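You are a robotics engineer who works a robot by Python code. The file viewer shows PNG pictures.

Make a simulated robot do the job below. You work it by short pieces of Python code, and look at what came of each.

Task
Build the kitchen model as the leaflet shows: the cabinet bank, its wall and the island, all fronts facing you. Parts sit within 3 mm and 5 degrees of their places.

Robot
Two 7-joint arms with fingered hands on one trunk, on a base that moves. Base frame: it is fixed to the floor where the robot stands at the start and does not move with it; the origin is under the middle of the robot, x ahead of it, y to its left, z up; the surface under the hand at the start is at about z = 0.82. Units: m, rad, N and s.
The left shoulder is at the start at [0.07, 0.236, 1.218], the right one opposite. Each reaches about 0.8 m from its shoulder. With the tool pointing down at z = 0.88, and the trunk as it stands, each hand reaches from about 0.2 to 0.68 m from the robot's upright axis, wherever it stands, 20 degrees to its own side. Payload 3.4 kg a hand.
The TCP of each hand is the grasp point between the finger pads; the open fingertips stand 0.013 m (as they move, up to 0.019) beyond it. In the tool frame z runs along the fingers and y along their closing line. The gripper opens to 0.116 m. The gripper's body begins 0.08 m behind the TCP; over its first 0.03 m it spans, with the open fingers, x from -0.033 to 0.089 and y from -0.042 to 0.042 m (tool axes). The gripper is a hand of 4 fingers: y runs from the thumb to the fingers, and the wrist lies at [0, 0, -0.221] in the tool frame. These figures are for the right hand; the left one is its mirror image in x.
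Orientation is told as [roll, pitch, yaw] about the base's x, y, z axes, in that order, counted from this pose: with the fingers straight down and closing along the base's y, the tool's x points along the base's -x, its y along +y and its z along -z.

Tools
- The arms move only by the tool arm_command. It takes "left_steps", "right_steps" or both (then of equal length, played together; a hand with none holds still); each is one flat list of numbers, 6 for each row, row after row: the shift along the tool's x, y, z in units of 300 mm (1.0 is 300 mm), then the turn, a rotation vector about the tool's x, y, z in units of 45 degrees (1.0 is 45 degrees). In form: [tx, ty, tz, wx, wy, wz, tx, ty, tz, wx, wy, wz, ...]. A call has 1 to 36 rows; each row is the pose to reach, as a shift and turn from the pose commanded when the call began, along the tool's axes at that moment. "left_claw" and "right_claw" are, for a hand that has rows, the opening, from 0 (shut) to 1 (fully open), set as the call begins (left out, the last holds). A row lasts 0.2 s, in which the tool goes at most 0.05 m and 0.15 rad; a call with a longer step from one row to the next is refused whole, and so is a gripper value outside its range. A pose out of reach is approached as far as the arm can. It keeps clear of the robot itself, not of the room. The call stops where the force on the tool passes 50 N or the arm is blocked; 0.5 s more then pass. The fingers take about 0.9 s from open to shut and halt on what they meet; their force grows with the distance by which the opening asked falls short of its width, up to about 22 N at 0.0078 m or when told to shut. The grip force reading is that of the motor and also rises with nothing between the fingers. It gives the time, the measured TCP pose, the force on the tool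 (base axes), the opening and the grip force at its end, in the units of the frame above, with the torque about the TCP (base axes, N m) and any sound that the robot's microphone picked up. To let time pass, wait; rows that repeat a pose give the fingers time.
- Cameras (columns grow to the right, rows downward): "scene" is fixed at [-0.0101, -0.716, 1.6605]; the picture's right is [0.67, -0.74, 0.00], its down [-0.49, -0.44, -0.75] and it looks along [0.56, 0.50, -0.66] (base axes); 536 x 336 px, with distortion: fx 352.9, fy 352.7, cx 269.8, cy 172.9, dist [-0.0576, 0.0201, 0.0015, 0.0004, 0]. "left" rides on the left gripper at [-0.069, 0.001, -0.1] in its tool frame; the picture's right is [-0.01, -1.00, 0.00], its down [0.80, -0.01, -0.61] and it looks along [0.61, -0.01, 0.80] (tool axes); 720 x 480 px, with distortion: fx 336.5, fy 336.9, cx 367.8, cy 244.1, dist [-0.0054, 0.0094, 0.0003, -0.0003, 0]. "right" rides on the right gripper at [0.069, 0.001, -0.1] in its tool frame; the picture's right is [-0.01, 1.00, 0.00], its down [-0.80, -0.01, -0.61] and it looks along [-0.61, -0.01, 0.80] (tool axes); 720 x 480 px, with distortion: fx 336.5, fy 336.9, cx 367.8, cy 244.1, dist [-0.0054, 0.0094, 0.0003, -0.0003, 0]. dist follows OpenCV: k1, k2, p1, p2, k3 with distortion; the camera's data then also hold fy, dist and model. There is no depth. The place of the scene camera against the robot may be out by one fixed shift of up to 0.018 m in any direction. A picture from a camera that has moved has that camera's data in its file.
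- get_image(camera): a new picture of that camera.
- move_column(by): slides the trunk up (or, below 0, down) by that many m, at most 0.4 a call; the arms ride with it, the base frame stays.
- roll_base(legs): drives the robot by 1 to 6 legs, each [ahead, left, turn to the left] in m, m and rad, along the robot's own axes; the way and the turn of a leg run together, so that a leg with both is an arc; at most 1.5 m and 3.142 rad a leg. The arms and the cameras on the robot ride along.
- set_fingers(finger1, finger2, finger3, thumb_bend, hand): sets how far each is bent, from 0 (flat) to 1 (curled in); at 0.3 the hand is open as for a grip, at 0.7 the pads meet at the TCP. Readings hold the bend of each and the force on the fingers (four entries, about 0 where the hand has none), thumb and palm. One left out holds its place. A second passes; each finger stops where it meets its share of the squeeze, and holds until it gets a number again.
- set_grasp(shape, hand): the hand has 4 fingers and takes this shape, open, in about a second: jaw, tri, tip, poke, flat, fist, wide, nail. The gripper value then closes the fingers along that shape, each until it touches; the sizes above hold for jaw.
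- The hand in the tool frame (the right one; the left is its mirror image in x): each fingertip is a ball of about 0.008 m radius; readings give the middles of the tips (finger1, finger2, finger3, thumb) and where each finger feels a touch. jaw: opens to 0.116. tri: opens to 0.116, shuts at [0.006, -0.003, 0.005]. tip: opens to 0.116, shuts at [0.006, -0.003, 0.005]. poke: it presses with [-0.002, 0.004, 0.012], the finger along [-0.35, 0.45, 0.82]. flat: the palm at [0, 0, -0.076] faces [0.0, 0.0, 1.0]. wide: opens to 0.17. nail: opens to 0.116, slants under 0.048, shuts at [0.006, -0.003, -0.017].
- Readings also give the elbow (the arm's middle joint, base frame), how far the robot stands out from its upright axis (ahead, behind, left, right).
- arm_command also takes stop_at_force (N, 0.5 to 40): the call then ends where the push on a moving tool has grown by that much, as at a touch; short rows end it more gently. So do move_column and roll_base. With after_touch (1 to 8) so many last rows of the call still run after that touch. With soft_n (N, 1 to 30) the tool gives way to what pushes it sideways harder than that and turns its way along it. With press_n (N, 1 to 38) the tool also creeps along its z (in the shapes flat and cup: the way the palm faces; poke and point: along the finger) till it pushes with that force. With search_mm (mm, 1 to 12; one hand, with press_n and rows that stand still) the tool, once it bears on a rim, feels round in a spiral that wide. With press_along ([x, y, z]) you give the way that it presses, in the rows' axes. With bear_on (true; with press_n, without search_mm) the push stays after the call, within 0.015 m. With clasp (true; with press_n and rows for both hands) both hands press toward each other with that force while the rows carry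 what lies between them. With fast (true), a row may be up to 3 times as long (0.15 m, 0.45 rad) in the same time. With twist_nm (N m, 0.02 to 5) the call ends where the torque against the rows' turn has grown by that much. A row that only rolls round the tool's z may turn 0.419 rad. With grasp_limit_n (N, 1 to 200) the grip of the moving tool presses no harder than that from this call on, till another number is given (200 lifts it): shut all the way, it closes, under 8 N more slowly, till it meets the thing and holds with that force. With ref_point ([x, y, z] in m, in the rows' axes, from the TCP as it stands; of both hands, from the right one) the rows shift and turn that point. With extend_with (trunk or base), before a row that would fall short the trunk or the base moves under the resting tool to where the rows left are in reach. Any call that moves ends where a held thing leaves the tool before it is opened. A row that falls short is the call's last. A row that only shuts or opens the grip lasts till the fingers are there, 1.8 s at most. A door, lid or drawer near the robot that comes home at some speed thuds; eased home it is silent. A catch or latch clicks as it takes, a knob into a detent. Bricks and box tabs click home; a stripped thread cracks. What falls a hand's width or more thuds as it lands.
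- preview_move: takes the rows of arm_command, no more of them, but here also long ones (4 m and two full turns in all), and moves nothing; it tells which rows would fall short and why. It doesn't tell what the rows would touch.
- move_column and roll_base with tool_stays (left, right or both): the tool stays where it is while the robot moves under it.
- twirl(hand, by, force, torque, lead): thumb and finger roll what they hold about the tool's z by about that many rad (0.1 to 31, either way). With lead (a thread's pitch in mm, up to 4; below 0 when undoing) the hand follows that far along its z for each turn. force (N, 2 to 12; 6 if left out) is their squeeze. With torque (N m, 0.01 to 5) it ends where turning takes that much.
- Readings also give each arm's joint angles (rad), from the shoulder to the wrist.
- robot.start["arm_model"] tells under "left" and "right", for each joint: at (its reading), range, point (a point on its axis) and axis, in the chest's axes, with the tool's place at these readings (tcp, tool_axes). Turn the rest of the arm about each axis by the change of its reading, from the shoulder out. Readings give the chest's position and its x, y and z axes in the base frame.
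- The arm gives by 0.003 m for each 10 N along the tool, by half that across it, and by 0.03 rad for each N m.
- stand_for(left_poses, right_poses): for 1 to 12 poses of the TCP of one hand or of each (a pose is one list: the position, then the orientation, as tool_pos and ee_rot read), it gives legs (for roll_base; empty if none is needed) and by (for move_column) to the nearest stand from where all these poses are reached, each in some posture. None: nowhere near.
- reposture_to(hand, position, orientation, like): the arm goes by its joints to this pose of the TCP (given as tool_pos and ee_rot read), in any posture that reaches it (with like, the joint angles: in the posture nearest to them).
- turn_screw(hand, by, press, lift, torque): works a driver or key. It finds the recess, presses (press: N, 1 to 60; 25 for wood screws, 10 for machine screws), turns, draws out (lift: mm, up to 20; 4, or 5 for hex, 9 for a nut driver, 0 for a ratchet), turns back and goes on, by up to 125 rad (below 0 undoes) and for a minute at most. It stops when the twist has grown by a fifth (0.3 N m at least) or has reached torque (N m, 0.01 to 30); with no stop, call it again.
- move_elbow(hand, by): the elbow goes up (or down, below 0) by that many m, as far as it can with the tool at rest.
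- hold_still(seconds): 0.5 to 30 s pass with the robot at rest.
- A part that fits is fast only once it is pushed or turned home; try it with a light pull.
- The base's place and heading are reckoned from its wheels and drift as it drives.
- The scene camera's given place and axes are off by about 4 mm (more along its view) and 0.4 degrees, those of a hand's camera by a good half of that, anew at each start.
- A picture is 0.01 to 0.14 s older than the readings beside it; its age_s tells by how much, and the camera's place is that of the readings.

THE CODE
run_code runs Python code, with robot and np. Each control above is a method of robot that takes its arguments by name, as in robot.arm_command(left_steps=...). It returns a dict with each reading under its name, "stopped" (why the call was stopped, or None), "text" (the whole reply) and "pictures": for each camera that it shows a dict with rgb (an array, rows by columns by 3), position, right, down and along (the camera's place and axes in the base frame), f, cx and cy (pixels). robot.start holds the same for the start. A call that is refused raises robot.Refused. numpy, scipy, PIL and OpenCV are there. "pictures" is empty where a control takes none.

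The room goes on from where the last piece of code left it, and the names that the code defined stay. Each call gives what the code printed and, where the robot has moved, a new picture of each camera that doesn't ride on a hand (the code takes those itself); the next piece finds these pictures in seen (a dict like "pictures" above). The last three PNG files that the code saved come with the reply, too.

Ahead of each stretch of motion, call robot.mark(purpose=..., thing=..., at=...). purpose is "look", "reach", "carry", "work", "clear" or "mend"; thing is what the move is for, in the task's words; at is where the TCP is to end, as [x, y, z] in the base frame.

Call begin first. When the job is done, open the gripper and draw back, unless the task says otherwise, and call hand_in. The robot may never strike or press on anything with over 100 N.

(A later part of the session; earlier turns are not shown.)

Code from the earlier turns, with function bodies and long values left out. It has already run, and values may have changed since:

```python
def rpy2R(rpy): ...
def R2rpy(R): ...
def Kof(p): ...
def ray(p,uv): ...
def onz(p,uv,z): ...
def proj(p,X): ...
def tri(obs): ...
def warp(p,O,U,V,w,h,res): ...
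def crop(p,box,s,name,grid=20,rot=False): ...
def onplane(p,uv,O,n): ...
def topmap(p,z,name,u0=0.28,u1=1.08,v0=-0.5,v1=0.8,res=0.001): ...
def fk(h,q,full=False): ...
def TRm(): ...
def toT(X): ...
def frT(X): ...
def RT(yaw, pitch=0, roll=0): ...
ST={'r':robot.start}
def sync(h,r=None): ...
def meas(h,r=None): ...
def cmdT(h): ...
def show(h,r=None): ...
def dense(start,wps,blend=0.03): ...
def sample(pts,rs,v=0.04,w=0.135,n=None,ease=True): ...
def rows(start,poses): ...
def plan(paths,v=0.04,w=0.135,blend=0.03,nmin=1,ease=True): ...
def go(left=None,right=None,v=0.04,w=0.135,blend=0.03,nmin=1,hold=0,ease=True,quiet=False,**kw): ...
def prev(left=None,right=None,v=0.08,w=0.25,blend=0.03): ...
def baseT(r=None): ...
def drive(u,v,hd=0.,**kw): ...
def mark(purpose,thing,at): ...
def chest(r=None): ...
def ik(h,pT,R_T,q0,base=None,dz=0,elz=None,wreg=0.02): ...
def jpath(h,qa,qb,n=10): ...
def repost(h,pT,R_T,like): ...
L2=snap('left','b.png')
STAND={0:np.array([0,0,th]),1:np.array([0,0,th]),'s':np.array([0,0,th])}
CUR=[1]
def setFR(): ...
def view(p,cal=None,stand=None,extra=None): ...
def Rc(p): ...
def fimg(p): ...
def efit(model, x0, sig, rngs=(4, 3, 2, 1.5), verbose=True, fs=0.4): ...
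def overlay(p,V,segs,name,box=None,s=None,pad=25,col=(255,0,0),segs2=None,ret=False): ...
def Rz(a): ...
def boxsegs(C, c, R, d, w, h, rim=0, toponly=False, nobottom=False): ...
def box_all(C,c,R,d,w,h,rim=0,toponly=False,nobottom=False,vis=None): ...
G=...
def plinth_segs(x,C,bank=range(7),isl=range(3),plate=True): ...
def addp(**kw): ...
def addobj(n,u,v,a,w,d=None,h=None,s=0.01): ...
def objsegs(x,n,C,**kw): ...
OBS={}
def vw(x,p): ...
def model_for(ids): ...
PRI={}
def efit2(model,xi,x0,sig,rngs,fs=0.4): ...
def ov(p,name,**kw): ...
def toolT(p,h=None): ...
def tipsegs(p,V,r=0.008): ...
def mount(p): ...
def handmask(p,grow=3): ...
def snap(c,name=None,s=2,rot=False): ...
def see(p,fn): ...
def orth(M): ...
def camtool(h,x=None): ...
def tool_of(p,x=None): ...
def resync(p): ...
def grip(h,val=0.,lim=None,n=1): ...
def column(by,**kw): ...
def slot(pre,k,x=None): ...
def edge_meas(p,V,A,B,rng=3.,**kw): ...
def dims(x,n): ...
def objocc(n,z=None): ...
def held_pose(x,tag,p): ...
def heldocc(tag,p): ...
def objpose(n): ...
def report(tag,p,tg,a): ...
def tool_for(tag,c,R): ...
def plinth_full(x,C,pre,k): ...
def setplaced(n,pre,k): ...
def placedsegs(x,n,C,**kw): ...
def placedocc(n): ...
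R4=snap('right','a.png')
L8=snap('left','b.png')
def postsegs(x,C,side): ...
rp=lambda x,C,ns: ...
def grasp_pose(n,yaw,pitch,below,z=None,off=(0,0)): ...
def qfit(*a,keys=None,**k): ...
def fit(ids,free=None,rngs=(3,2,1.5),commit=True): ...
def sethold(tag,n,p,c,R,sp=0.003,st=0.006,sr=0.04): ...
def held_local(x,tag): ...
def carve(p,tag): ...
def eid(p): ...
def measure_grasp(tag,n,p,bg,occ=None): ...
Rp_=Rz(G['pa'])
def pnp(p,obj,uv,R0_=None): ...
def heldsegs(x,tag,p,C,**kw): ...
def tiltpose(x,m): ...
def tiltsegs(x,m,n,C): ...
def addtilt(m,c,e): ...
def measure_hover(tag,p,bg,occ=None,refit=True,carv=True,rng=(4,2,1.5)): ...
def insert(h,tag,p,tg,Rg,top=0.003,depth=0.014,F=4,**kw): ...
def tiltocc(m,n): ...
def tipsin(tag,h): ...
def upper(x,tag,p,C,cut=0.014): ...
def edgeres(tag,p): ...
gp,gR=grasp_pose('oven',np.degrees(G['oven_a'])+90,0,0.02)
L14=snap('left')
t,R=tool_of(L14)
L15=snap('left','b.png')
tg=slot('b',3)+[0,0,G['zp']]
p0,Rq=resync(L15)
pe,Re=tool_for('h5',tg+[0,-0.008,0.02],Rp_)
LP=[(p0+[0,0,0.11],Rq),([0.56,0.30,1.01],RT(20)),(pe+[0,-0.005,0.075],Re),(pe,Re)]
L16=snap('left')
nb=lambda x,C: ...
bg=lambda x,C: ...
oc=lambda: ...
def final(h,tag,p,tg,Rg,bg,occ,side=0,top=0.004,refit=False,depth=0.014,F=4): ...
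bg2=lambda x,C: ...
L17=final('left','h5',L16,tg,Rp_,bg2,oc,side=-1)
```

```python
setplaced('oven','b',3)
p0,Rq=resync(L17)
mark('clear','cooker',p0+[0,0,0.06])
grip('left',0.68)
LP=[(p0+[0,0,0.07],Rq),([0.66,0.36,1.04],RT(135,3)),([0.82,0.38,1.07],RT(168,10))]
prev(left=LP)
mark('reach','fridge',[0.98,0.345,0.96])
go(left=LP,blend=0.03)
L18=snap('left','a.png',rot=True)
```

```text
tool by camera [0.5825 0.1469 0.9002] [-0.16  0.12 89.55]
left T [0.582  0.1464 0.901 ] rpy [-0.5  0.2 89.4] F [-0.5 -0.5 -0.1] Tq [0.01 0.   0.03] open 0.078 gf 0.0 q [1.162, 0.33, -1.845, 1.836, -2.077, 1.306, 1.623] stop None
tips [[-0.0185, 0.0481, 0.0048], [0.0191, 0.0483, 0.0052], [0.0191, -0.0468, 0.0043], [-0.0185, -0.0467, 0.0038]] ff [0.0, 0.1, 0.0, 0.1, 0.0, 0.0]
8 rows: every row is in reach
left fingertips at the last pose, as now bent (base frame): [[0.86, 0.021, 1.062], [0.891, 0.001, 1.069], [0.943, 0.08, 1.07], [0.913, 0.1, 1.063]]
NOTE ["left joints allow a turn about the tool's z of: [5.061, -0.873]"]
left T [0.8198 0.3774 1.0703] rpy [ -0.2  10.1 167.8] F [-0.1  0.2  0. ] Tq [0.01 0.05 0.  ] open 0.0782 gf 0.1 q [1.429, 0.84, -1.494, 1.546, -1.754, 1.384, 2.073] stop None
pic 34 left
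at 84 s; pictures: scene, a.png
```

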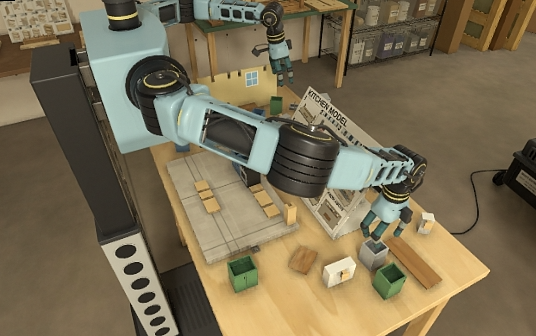

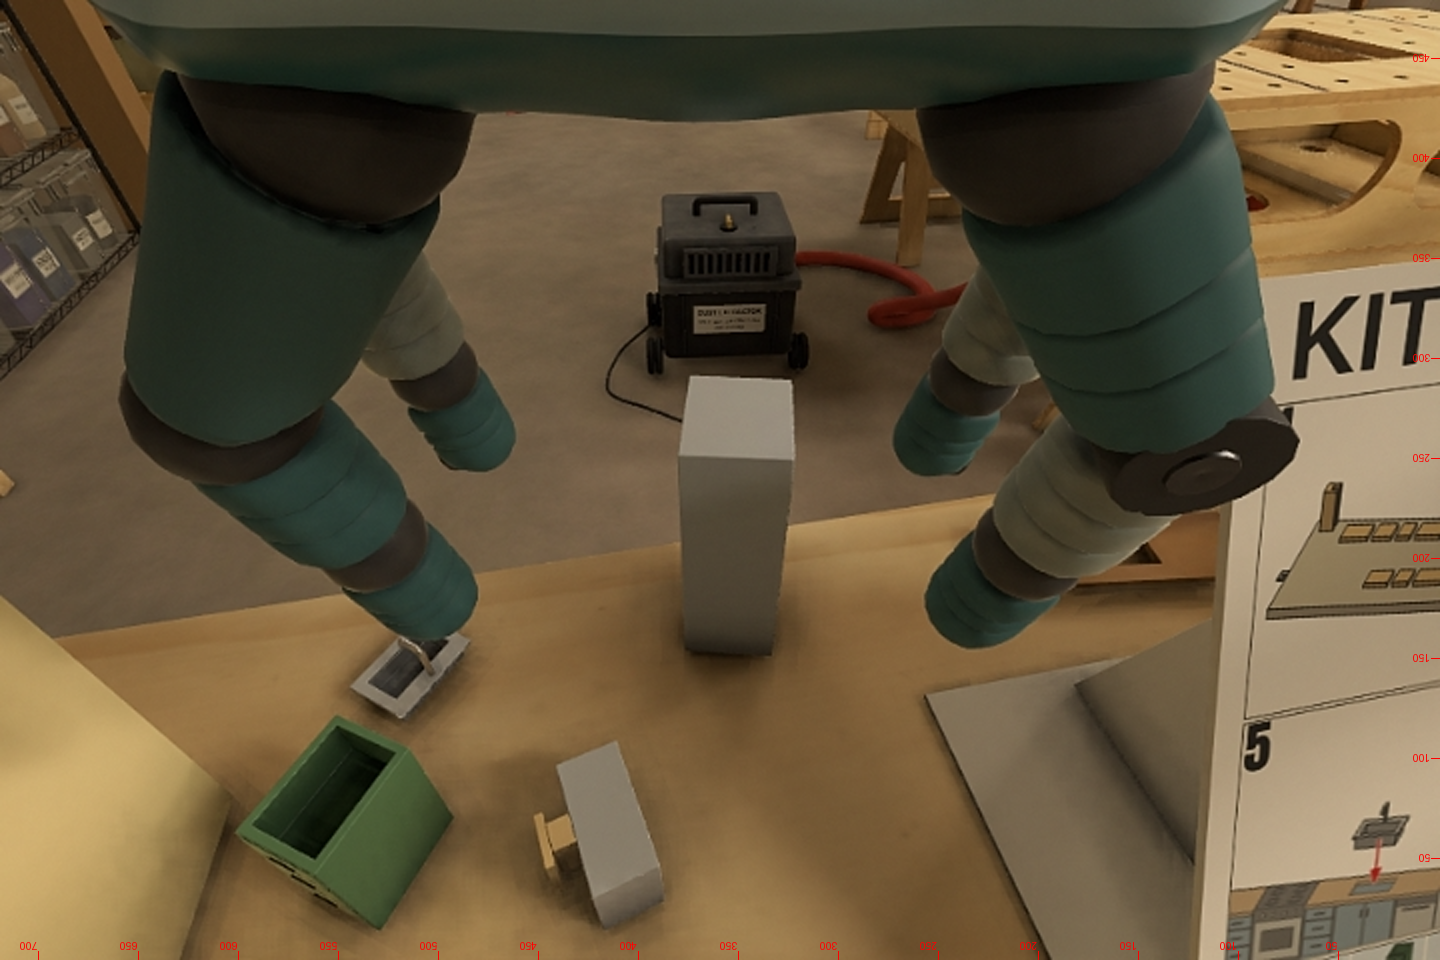

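```python
V=vw(G,L18); zt=G['zt']
fl=lambda x,y:(719.5-x/2,479.5-y/2)
b=onz(V,[fl(686,651),fl(773,655)],zt); print('fridge bottom',b)
dirv=b[1]-b[0]; n=np.array([-dirv[1],dirv[0],0]); n/=np.linalg.norm(n)
tp=onplane(V,[fl(679,455),fl(794,459)],b[0],n); print('top near',tp)
print('top far',onz(V,[fl(690,376),fl(792,380)],tp[:,2].mean()))
print('worktop',onz(V,[fl(1085,578),fl(1215,573),fl(1215,512),fl(1135,560),fl(1158,558)],zt+0.0115))
print('leaflet foot',onz(V,[fl(925,696),fl(1120,659)],zt+0.002))
print('table back',onz(V,[fl(100,635),fl(950,500)],zt))
print('green3',onz(V,[fl(236,831),fl(337,715),fl(405,746),fl(318,876)],zt+0.072))
print('sink',onz(V,[fl(351,686),fl(402,718),fl(470,644)],zt+0.014))
crop(L18,(300,140,400,300),6,'a.png',rot=True); crop(L18,(100,170,200,240),10,'b.png',rot=True); crop(L18,(460,10,620,180),6,'c.png',rot=True)
```

```text
fridge bottom [[0.9495 0.3636 0.8208]
 [0.9369 0.315  0.8208]]
top near [[0.9495 0.3635 0.9708]
 [0.9371 0.316  0.9708]]
top far [[1.0071 0.3479 0.9708]
 [0.9935 0.2996 0.9708]]
worktop [[ 0.9436  0.1153  0.8323]
 [ 0.931   0.0347  0.8323]
 [ 0.9765 -0.0044  0.8323]
 [ 0.9501  0.0759  0.8323]
 [ 0.9486  0.0607  0.8323]]
leaflet foot [[0.8945 0.2415 0.8228]
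 [0.8936 0.1232 0.8228]]
table back [[1.03   0.7015 0.8208]
 [1.0333 0.1568 0.8208]]
green3 [[0.8618 0.5484 0.8928]
 [0.9027 0.5207 0.8928]
 [0.8829 0.4908 0.8928]
 [0.8397 0.5152 0.8928]]
sink [[0.9553 0.5437 0.8348]
 [0.931  0.5148 0.8348]
 [0.9693 0.4829 0.8348]]
at 84 s; pictures: a.png, b.png, c.png
```

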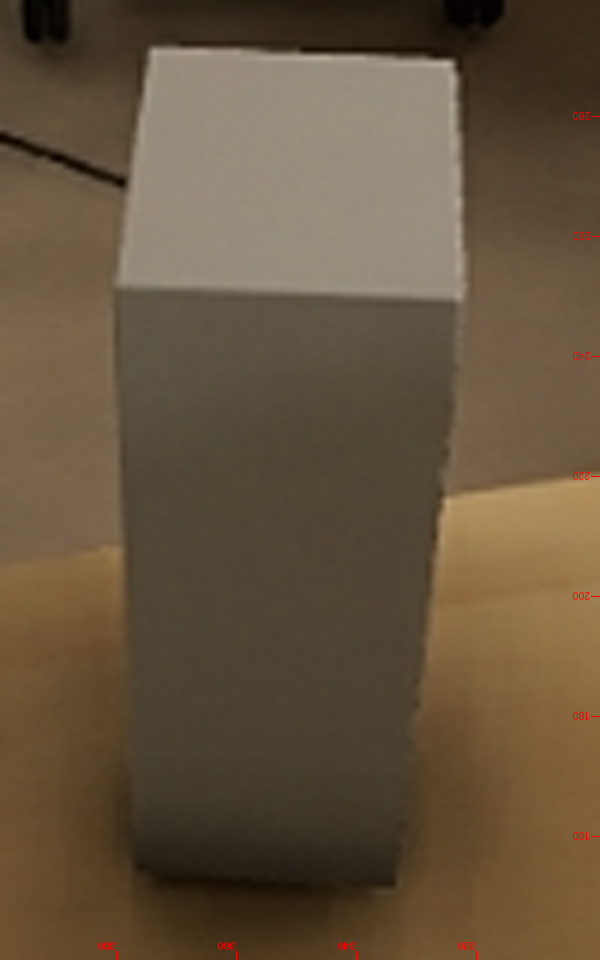

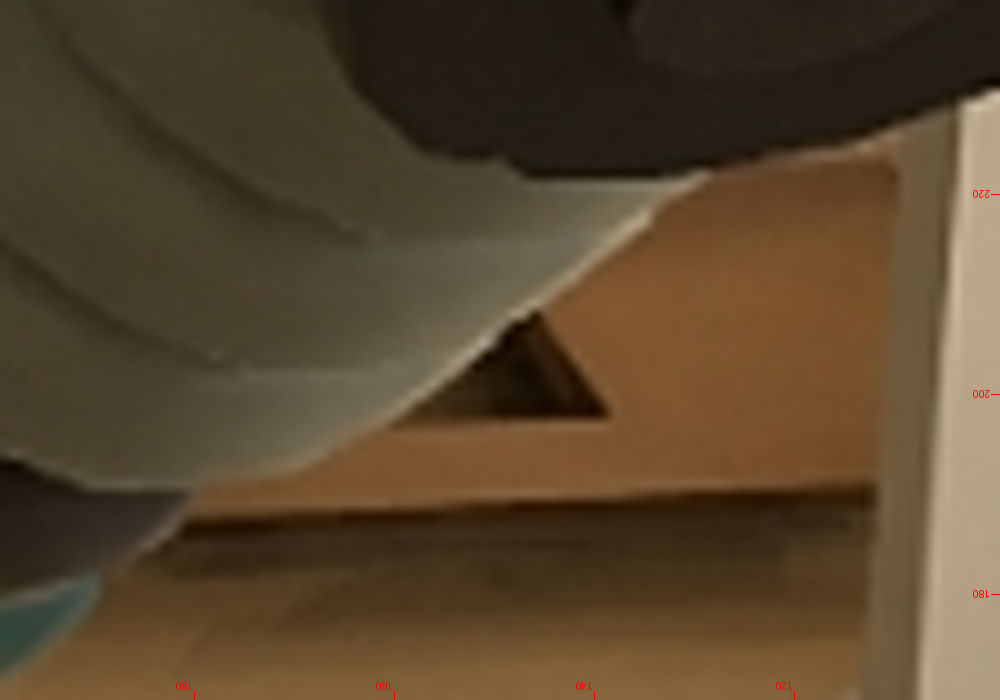

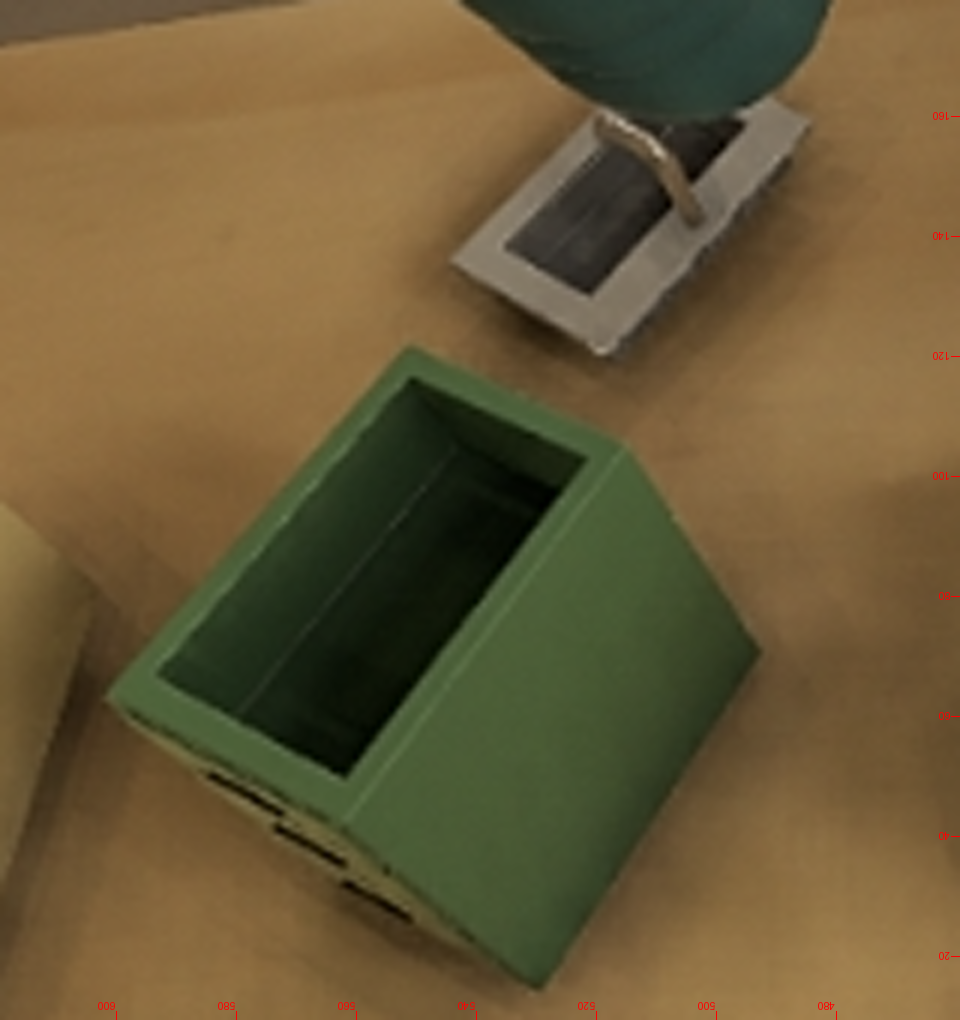

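```python
addobj('fridge',0.9718,0.3318,75,0.0595,h=0.150)
addobj('green3',0.872,0.519,-33,0.0388)
see(L18,lambda x,C:rp(x,C,['fridge','green3']))
qfit([L18['id']],free=['fridge','green3'],rngs=(4,2,1.5),keys=['fridge','green3'])
def newstand(sp=0.004,sa=0.006):
    k=max(q for q in STAND if q!='s')+1; STAND[k]=STAND[CUR[0]].copy(); CUR[0]=k
    for i in range(3): addp(**{f's{k}_{i}':(STAND[k][i],sp if i<2 else sa)}); PRI[f's{k}_{i}']=STAND[k][i]
    setFR(); return k
def localize(ps,rngs=(10,6,4,2,1.5),extra=[]):
    k=CUR[0]; old=STAND[k].copy()
    qfit([p['id'] for p in ps],free=[f's{k}_']+[eid(p) for p in ps]+extra,rngs=rngs,keys=extra)
    t0=toT(ST['r'][ps[-1]['cam']+'_tool_pos'])
    STAND[k]=np.array([G[f's{k}_{i}'] for i in range(3)]); setFR()
    print('stand',k,'tool shift mm',((toT(ST['r'][ps[-1]['cam']+'_tool_pos'])-t0)*1000).round(1),'dheading deg',np.degrees(STAND[k][2]-old[2]).round(2))
gp,gR=grasp_pose('fridge',np.degrees(G['fridge_a'])+90,9,0.025)
q=ST['r']['left_joint angles']
for dz in (0,0.04): print(ik('left',gp+[0,0,dz],gR,q,base=(0.345,0.138,0),dz=0.11))
print('leaflet right corner',onz(vw(G,R4),[[494,174]],G['zt']+0.003))
drive(0.345,0.138,0); newstand()
pre=gp+[-0.01,0.003,0.05]
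prev(left=[(pre,gR),(gp,gR)])
go(left=[(pre,gR)])
L19=snap('left'); see(L19,lambda x,C:rp(x,C,['fridge','green3']))
localize([L19]); ov(L19,'a.png',box=(0,0,720,480))
```

```text
n 414 med px 0.2 fridge_u=0.9717(0.4) fridge_v=0.3317(0.2) fridge_a=74.23deg(0.33) fridge_w=0.0601(0.4) fridge_h=0.1501(0.3) green3_u=0.8718(0.1) green3_v=0.5188(0.1) green3_a=-33.61deg(0.19) green3_w=0.0386(0.1)
(array([ 1.255,  0.418, -1.541,  0.911, -1.78 ,  1.167,  1.818]), 0.0, 0.0, array([0.669, 0.46 , 1.249]))
(array([ 1.319,  0.468, -1.529,  1.008, -1.767,  1.243,  1.856]), 0.0, 0.0, array([0.669, 0.473, 1.266]))
leaflet right corner [[ 0.701  -0.1763  0.8238]]
base (array([0.342 , 0.1404]), np.float64(0.003118453804778043)) None
3 rows: every row is in reach
left fingertips at the last pose, as now bent (base frame): [[0.979, -0.073, 0.944], [1.009, -0.096, 0.95], [1.066, -0.021, 0.951], [1.037, 0.002, 0.945]]
NOTE ["left joints allow a turn about the tool's z of: [4.887, -1.047]"]
left T [0.9587 0.3349 1.0023] rpy [ -0.2   9.1 164.3] F [0.1 0.9 0.2] Tq [ 0.02 -0.02 -0.01] open 0.0782 gf 0.0 q [1.339, 0.538, -1.525, 1.133, -1.78, 1.269, 1.911] stop None
pic 35 left
n 208 med px 0.24
stand 2 tool shift mm [1.6 1.1 0. ] dheading deg 0.02
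at 87 s; pictures: scene, a.png
```

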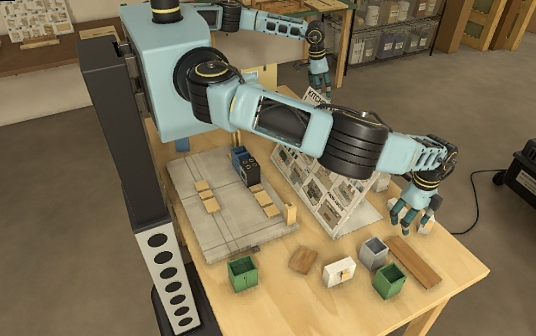

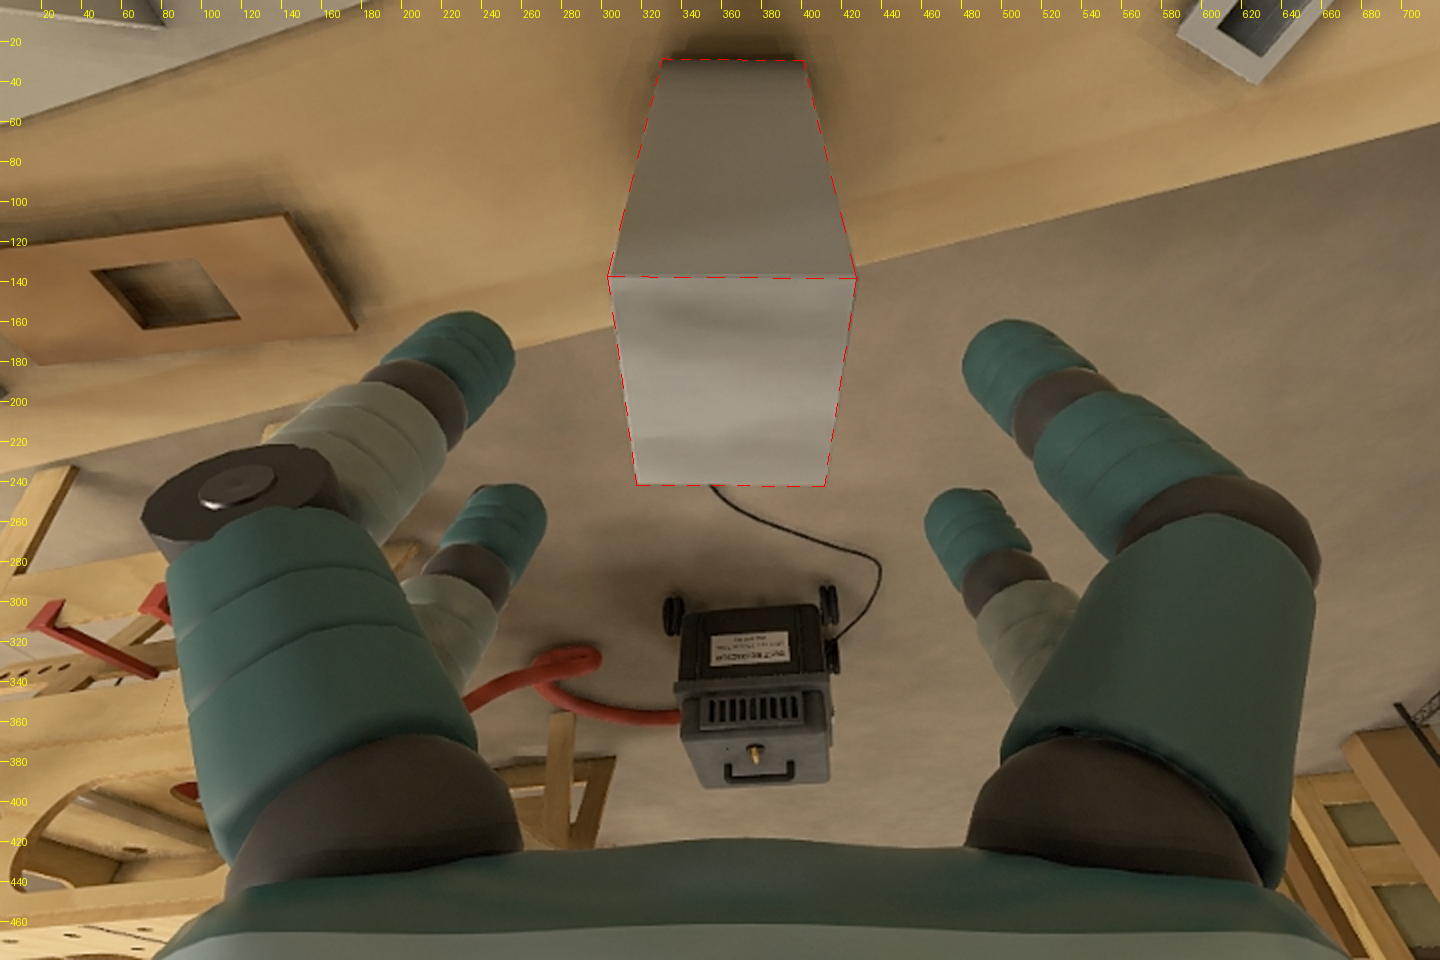

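```python
qfit([L18['id'],L19['id']],free=['fridge',eid(L19),'s2_'],rngs=(2,1.5),keys=['fridge'])
STAND[2]=np.array([G[f's2_{i}'] for i in range(3)]); setFR()
V=vw(G,L19); print('worktop corners',onz(V,[[143.5,106.5],[177.5,163.5],[20,181.5],[2,124]],G['zt']+0.0115),'hole',onz(V,[[45,134.5],[97,129],[121,160],[71.5,164.5]],G['zt']+0.0115))
print('sink',onz(V,[[588,17],[628,42]],G['zt']+0.014))
resync(L19)
gp,gR=grasp_pose('fridge',np.degrees(G['fridge_a'])+90,9,0.027)
go(left=[(gp+[0,0,0.03],gR),(gp,gR)],v=0.025,blend=0.01)
grip('left',0.30,17)
L20=snap('left')
measure_grasp('h6','fridge',L20,lambda x,C:[]) if False else None
see(L20,lambda x,C:[]); sethold('h6','fridge',L20,*objpose('fridge'),st=0.01); carve(L20,'h6')
OBS[L20['id']]=(L20,lambda x,C:heldsegs(x,'h6',L20,C)); qfit([L20['id']],free=['h6_'],rngs=(8,5,3,2,1.5),keys=['h6'])
report('h6',L20,objpose('fridge')[0],G['fridge_a']); tipsin('h6','left'); edgeres('h6',L20); ov(L20,'a.png',box=(0,0,720,480))
```

```text
n 621 med px 0.21 fridge_u=0.9716(0.3) fridge_v=0.3318(0.1) fridge_a=74.24deg(0.20) fridge_w=0.0596(0.2) fridge_h=0.1500(0.2)
worktop corners [[ 0.9453  0.1577  0.8323]
 [ 0.9969  0.1491  0.8323]
 [ 0.9758 -0.0049  0.8323]
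 [ 0.9286  0.0374  0.8323]] hole [[0.9444 0.0617 0.8323]
 [0.9513 0.1071 0.8323]
 [0.9807 0.1032 0.8323]
 [0.9731 0.057  0.8323]]
sink [[0.9709 0.4825 0.8348]
 [0.994  0.5117 0.8348]]
tool by camera [0.9617 0.3364 1.0024] [ -0.21   9.08 164.31]
NOTE ["left joints allow a turn about the tool's z of: [4.712, -1.222]"]
left T [0.9692 0.3326 0.9472] rpy [  0.2   9.1 164.2] F [ 0.8 -0.2 -0.3] Tq [-0.01 -0.04  0.  ] open 0.0782 gf 0.1 q [1.251, 0.426, -1.536, 0.929, -1.787, 1.161, 1.827] stop None
left T [0.9692 0.3328 0.9469] rpy [  0.2   9.1 164.2] F [ 0.8  0.5 -1.1] Tq [-0.02  0.    0.  ] open 0.0441 gf 17.0 q [1.251, 0.428, -1.536, 0.93, -1.787, 1.161, 1.829] stop None
tips [[-0.0189, 0.0314, 0.0056], [0.0189, 0.0304, 0.0045], [0.0189, -0.0292, 0.0036], [-0.0196, -0.0283, 0.0042]] ff [15.6, 15.4, 15.0, 0.1, 15.9, 0.0]
['left_touch: [[-0.0187, 0.026, 0.0047], [0.0195, 0.0263, 0.0048], [0.0192, -0.0239, 0.005], [-0.0188, -0.0244, 0.0045]]']
pic 36 left
n 209 med px 0.17 h6_p0=-0.0191(0.1) h6_r0=-0.0051(0.6) h6_p1=0.0003(0.1) h6_r1=-0.0044(0.9) h6_p2=0.1236(0.1) h6_r2=0.0103(2.1)
part bottom [0.9718 0.331  0.8214] minus target [ 0.2 -0.8  0.6] rot [-0.29 -0.25  0.59]
tips in part [[-30.0, 18.3, 116.9], [-29.3, -18.9, 123.8], [30.3, -19.3, 124.2], [29.7, 18.7, 117.7]]
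edge res [-0.0, -0.2, 0.1, 0.2, -0.0, 0.0, -0.1]
at 90 s; pictures: scene, a.png
```

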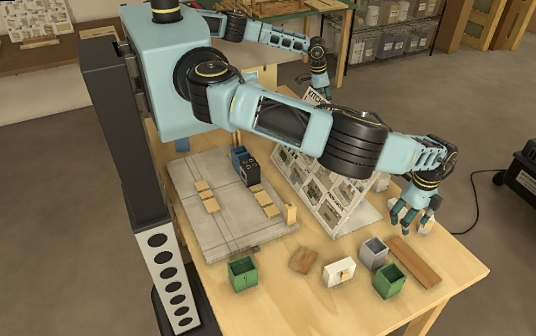

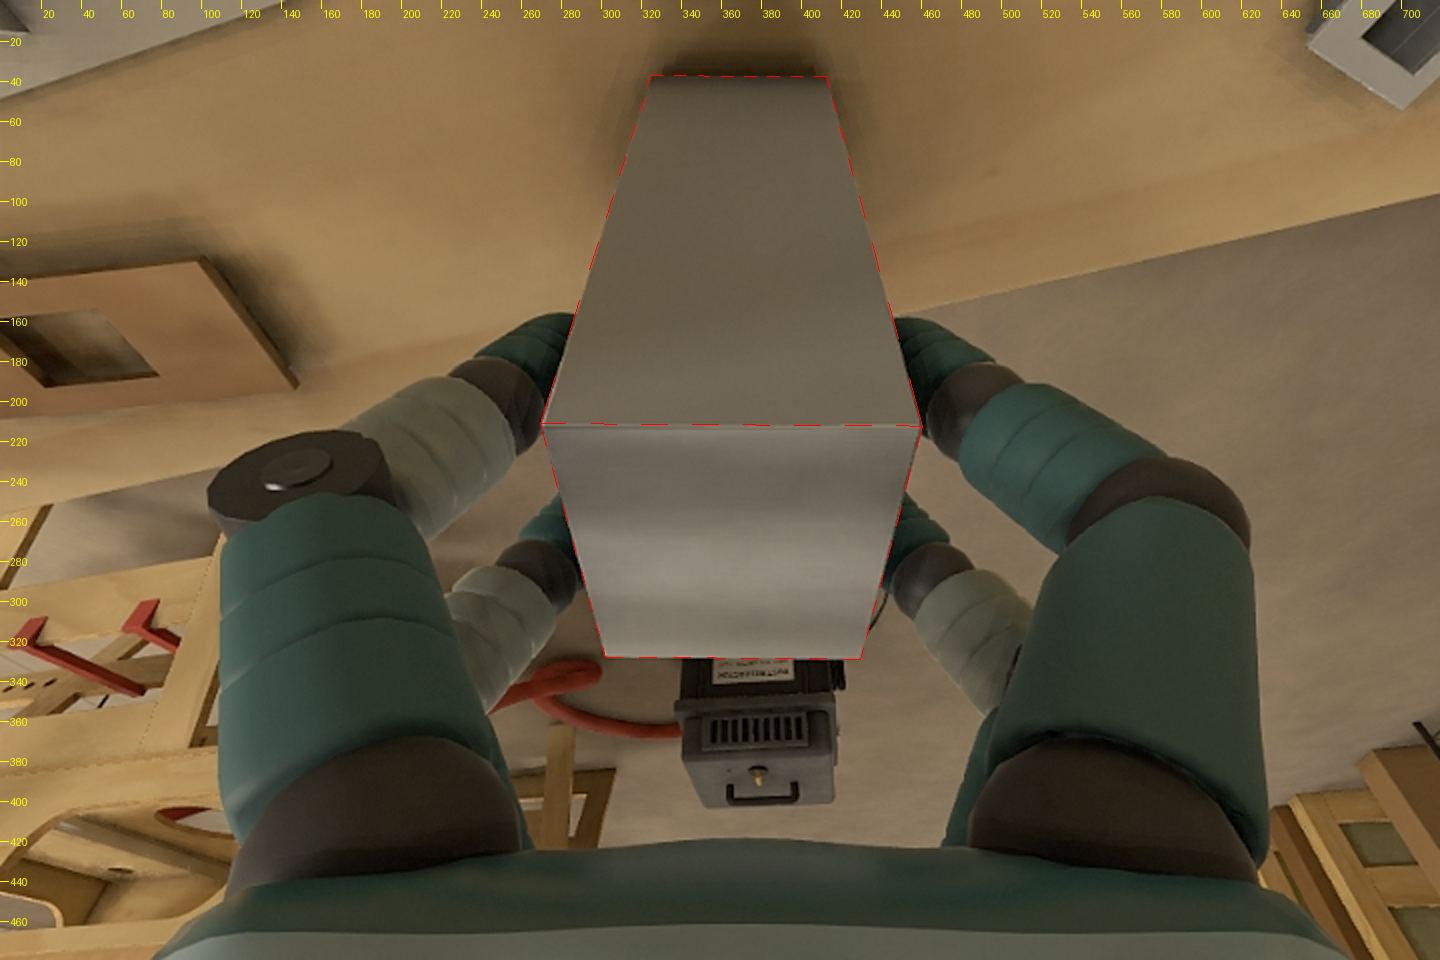

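```python
tg=slot('b',0)+[0,0,G['zp']]
p0,Rq=resync(L20)
mark('carry','fridge',tool_for('h6',tg-[0,0,0.009],Rp_)[0])
go(left=[(p0+[0,0,0.05],Rq),(p0+[-0.04,0.035,0.115],Rq)],blend=0.025)
drive(0.24,0.138,0); newstand()
pe,Re=tool_for('h6',tg+[0,0.007,0.078],Rp_)
LP=[([0.70,0.35,1.06],RT(125,9)),(pe,Re)]
prev(left=LP)
go(left=LP)
L21=snap('left'); S3=snap('scene')
nb=lambda x,C:placedsegs(x,'drawR',C)+placedsegs(x,'blue1',C)+placedsegs(x,'oven',C)
bg=lambda x,C:plinth_segs(x,C,[0,4,5,6],[0,1,2])+postsegs(x,C,'r')+postsegs(x,C,'l')+nb(x,C)
oc=lambda:[placedocc('drawR'),placedocc('blue1'),placedocc('oven')]
carve(L21,'h6'); see(L21,bg); L21['occ']=lambda:[heldocc('h6',L21)]+oc()
localize([L21])
measure_hover('h6',L21,bg,oc,refit=True,rng=(3,2,1.5)); edgeres('h6',L21); report('h6',L21,tg,G['pa']); ov(L21,'a.png',box=(0,0,720,480))
crop(S3,(180,80,300,200),8,'b.png')
```

```text
tool by camera [0.9712 0.3319 0.9465] [  0.21   9.17 164.33]
NOTE ["left joints allow a turn about the tool's z of: [4.887, -1.047]"]
left T [0.9298 0.3659 1.0618] rpy [  0.2   9.2 164.3] F [-0.7 -0.9 -2.9] Tq [ 0.02 -0.01  0.  ] open 0.0441 gf 17.2 q [1.408, 0.742, -1.477, 1.405, -1.745, 1.382, 1.962] stop None
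base (array([0.2467, 0.136 ]), -0.008862001575348444) None
7 rows: every row is in reach
left fingertips at the last pose, as now bent (base frame): [[0.625, 0.086, 1.043], [0.611, 0.051, 1.049], [0.667, 0.029, 1.049], [0.681, 0.063, 1.043]]
NOTE ["left joints allow a turn about the tool's z of: [4.189, -1.745]"]
left T [0.5824 0.2934 1.0512] rpy [ 0.6  8.8 89.4] F [-0.5  0.  -2.5] Tq [-0.03  0.02 -0.05] open 0.0444 gf 17.1 q [1.321, 1.108, -1.536, 2.347, -1.726, 1.374, 1.23] stop None
pic 37 left
pic 38 scene
n 114 med px 0.09
stand 3 tool shift mm [-2.2 -0.3  0. ] dheading deg -0.0
n 180 med px 0.14 h6_p0=-0.0187(0.1) h6_r0=-0.0040(0.6) h6_p1=0.0002(0.1) h6_r1=-0.0045(0.9) h6_p2=0.1238(0.1) h6_r2=0.0100(2.0)
n 323 med px 0.13
e [-0.0, -0.0, 0.0, -0.0005, 0.0002, 0.0001]
edge res [0.0, 0.0, 0.1, -0.4, 0.1, -0.3, 0.1]
part bottom [0.5809 0.2921 0.9249] minus target [-0.4  7.4 77. ] rot [ 0.29  0.04 -0.07]
at 96 s; pictures: scene, a.png, b.png
```

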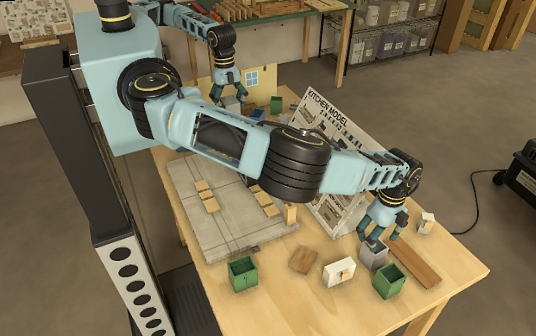

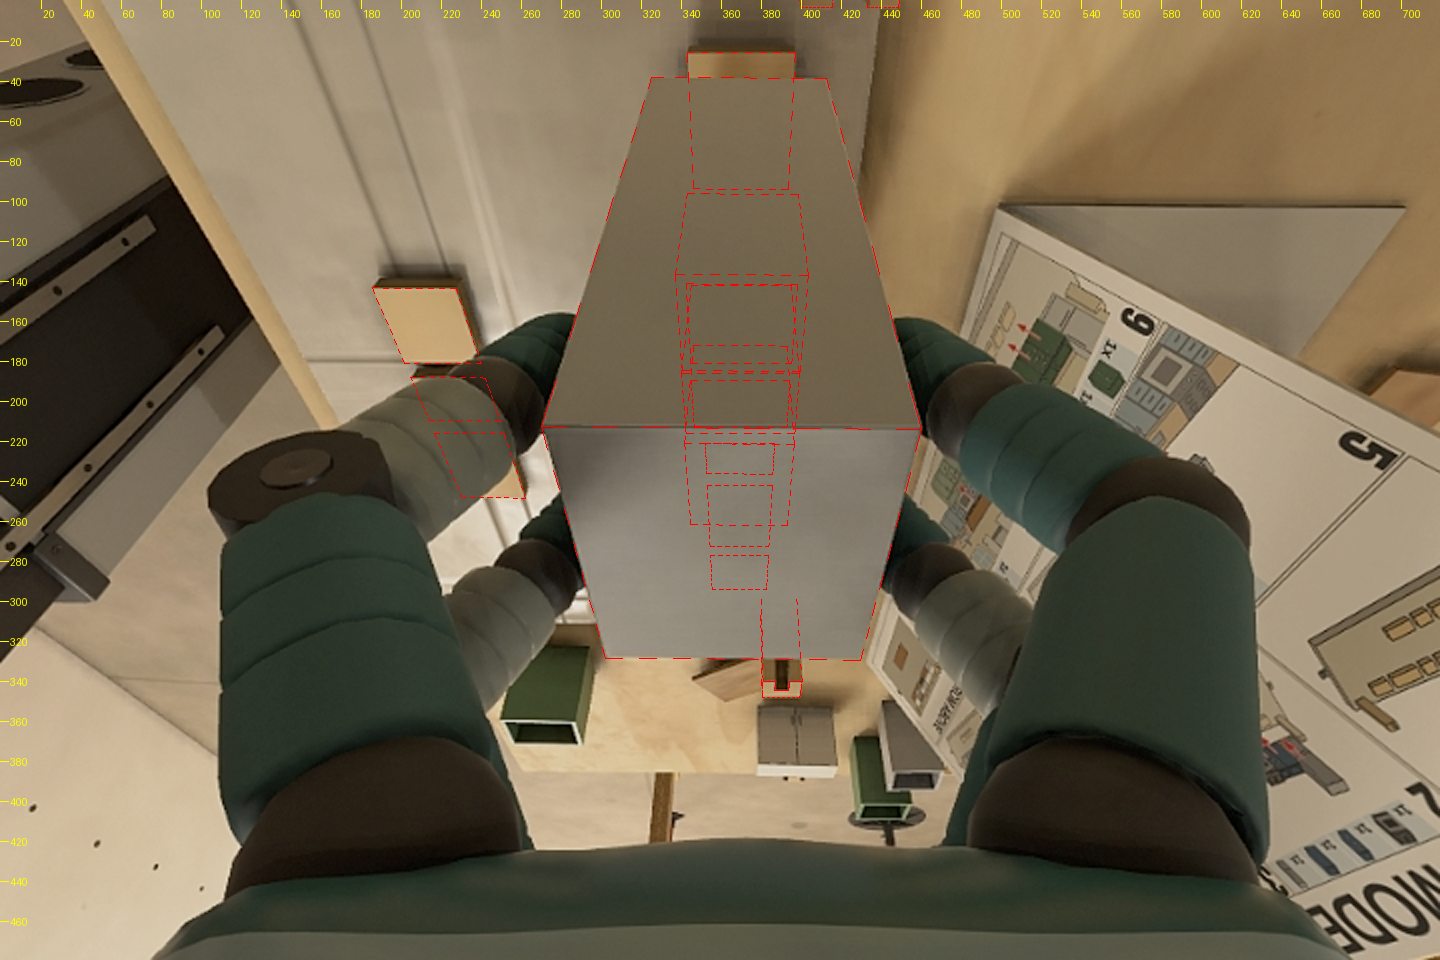

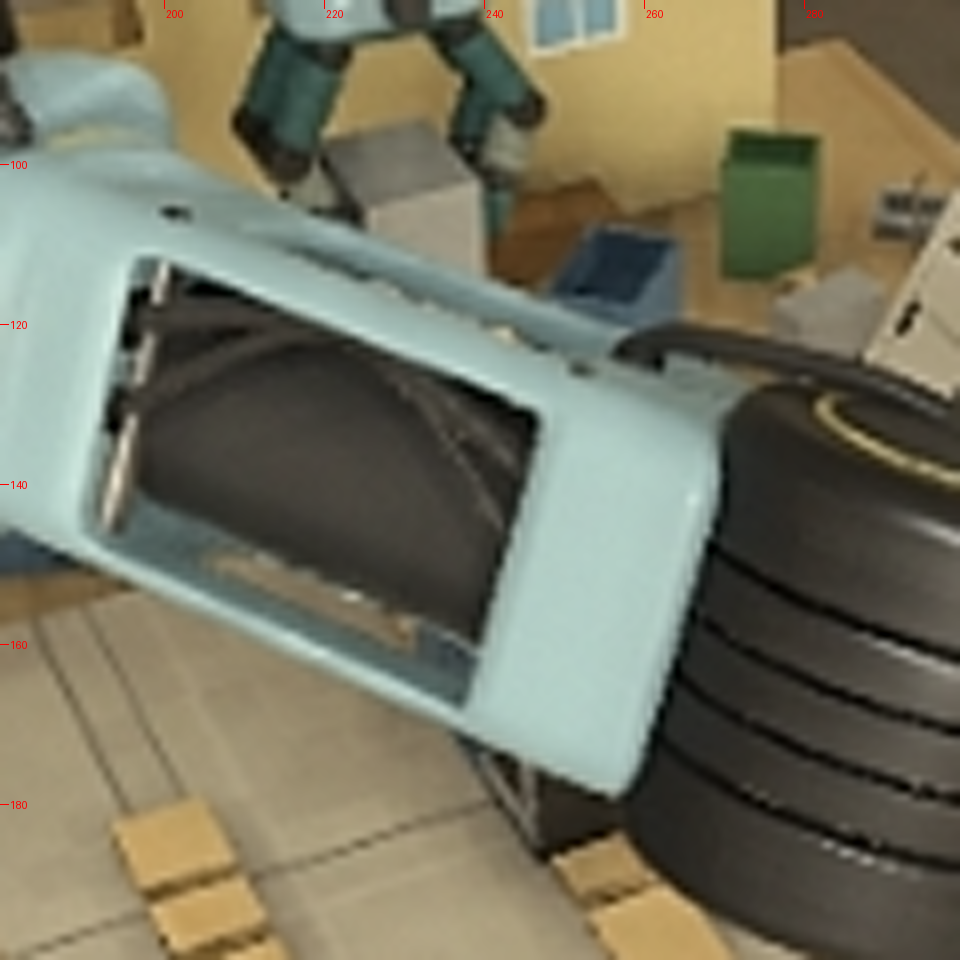

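```python
L22=final('left','h6',L21,tg,Rp_,bg,oc,side=1,F=5)
ov(L22,'a.png',box=(0,0,720,480))
```

```text
tool by camera [0.5823 0.2923 1.0501] [ 0.52  8.65 89.43]
NOTE ["left joints allow a turn about the tool's z of: [4.189, -1.745]"]
pic 39 left
n 356 med px 0.19
e [-0.0001, 0.0003, 0.0, 0.0, -0.0001, -0.0001]
part bottom [0.5803 0.2847 0.8509] minus target [-1.   0.1  3.1] rot [-0.39  0.03 -0.07]
edge res [-0.0, 0.2, 0.1, -0.2, 0.0, -0.4, 0.1]
tool by camera [0.5816 0.2864 0.9761] [ 0.5   9.33 89.43]
STOPPED stopped in row 7 (left hand): the force on the tool changed by as much as was asked; the commanded pose now lies on the row's line, as far along as the tool got
NOTE ["left joints allow a turn about the tool's z of: [4.363, -1.745]", "stopped in row 7 (left hand): the force on the tool changed by as much as was asked; the commanded pose now lies on the row's line, as far along as the tool got"]
left T [0.583  0.2853 0.966 ] rpy [ 0.4  8.8 89.3] F [-0.6 -0.4 -0.8] Tq [-0.01  0.02  0.  ] open 0.0442 gf 17.2 q [1.145, 1.025, -1.644, 2.22, -1.96, 1.222, 1.227] stop stopped in row 7 (left hand): the force on the tool changed by as much as was asked; the commanded pose now lies on the row's line, as far along as the tool got
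part bottom by reading minus target [ 0.6  0.1 -7. ]
pic 40 left
n 260 med px 0.25
e [-0.0009, 0.0008, -0.0004, 0.0009, -0.0002, 0.0008]
part bottom [0.582  0.2845 0.8387] minus target [ 0.7 -0.2 -9.2] rot [ 0.09 -0.05 -0.05]
edge res [-0.0, 0.0, -0.1, -0.1, 0.4, 0.0, 0.2]
at 100 s; pictures: scene, a.png
```

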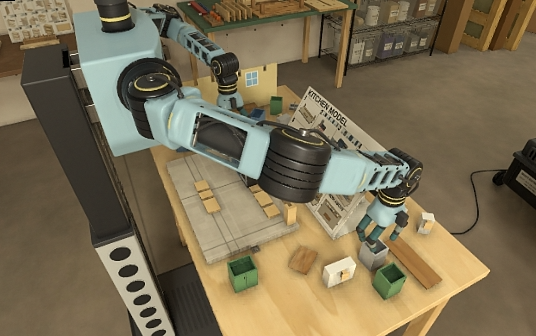

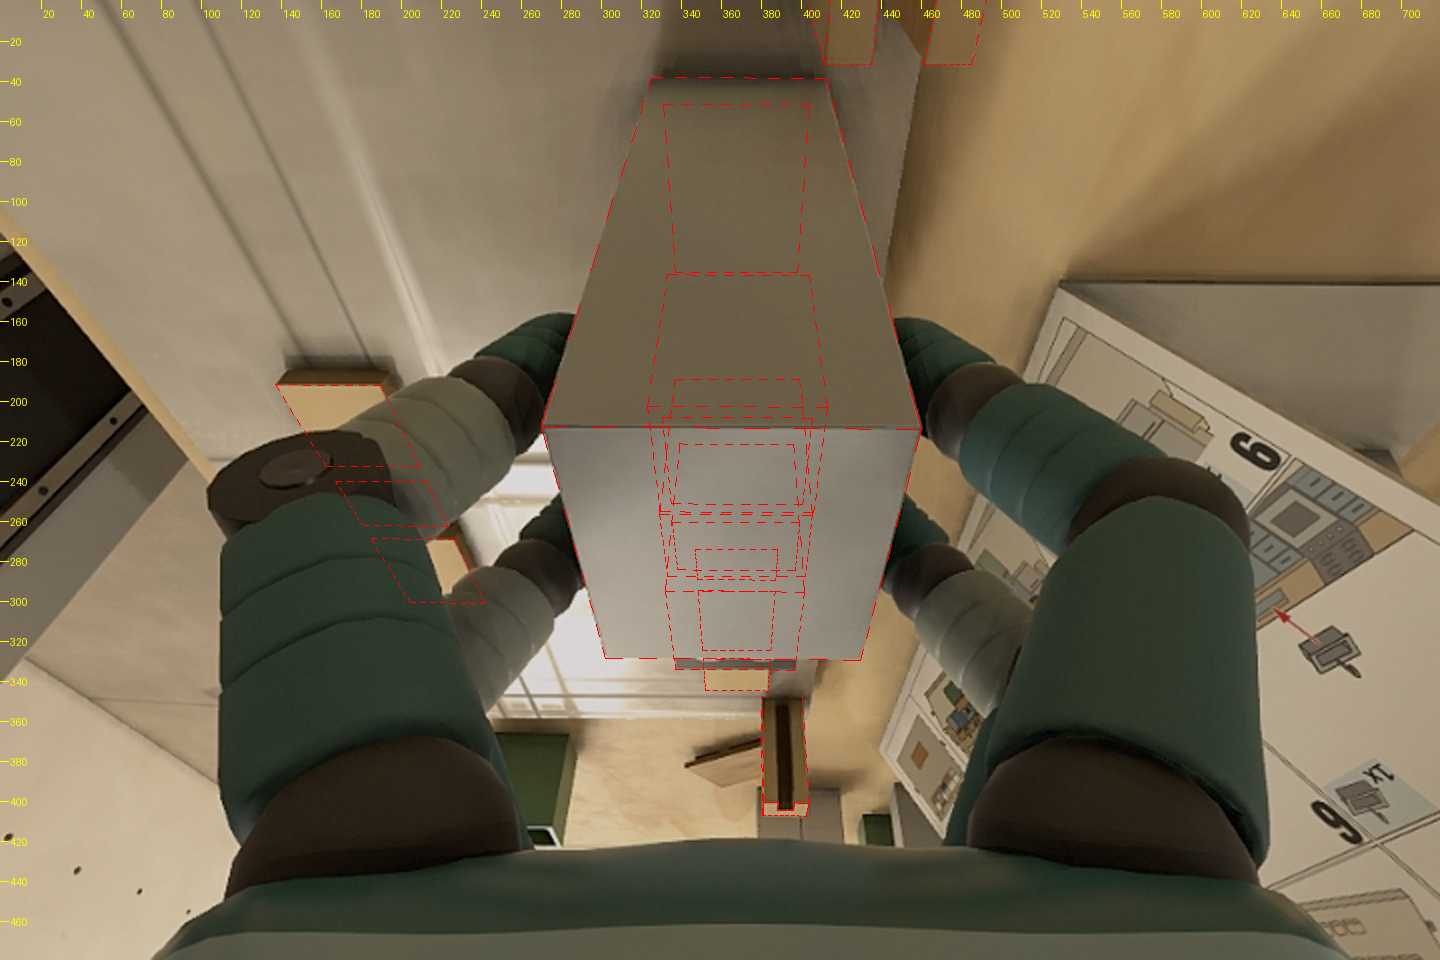

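```python
setplaced('fridge','b',0)
addobj('drawL',0.432,0.445,-16,0.0335)
OBS[L2['id']]=(L2,lambda x,C:plinth_segs(x,C,[0,1,5,6],[0])+rp(x,C,['blue1','blue2','oven','drawL'])+postsegs(x,C,'l'))
OBS[L8['id']]=(L8,lambda x,C:rp(x,C,['blue2','oven','drawL']))
qfit([L2['id'],L8['id']],free=['drawL_u','drawL_v','drawL_a'],rngs=(6,4,2,1.5),keys=['drawL'])
V=vw(G,L8); print('wall foot',onz(V,[[0,163],[112,192],[400,267],[470,284]],G['zt']))
V=vw(G,L2); print('wall foot',onz(V,[[259,307],[183,3]],G['zt']))
def pinch_pose(n,yaw,pitch,below,xs):
    d,w,h=dims(G,n); c,R=objpose(n); Rt=RT(yaw,pitch)
    return c+[0,0,h-below]-Rt@[xs,0,0.004],Rt
gp,gR=pinch_pose('drawL',np.degrees(G['drawL_a'])+90,15,0.011,-0.019); print(gp)
p0,Rq=resync(L22)
LP=[(p0+[0,0,0.055],Rq),([0.53,0.39,1.0],RT(82,14)),(gp+[0.012,0.004,0.045],gR)]
prev(left=LP+[(gp+[0,0,0.03],gR),(gp,gR)])
ov(L2,'a.png',box=(300,280,420,400))
```

```text
n 1331 med px 0.14 drawL_u=0.4289(0.1) drawL_v=0.4448(0.1) drawL_a=-17.87deg(0.13)
wall foot [[0.8959 0.5965 0.8208]
 [0.8232 0.5978 0.8208]
 [0.5837 0.6021 0.8208]
 [0.5125 0.6019 0.8208]]
wall foot [[0.4843 0.6009 0.8208]
 [0.8773 0.5942 0.8208]]
[0.4236 0.4284 0.8905]
tool by camera [0.5831 0.2851 0.9639] [ 0.43  8.85 89.44]
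6 rows: every row is in reach
left fingertips at the last pose, as now bent (base frame): [[0.537, 0.275, 0.88], [0.514, 0.247, 0.89], [0.56, 0.209, 0.891], [0.583, 0.237, 0.881]]
at 100 s; pictures: scene, a.png
```

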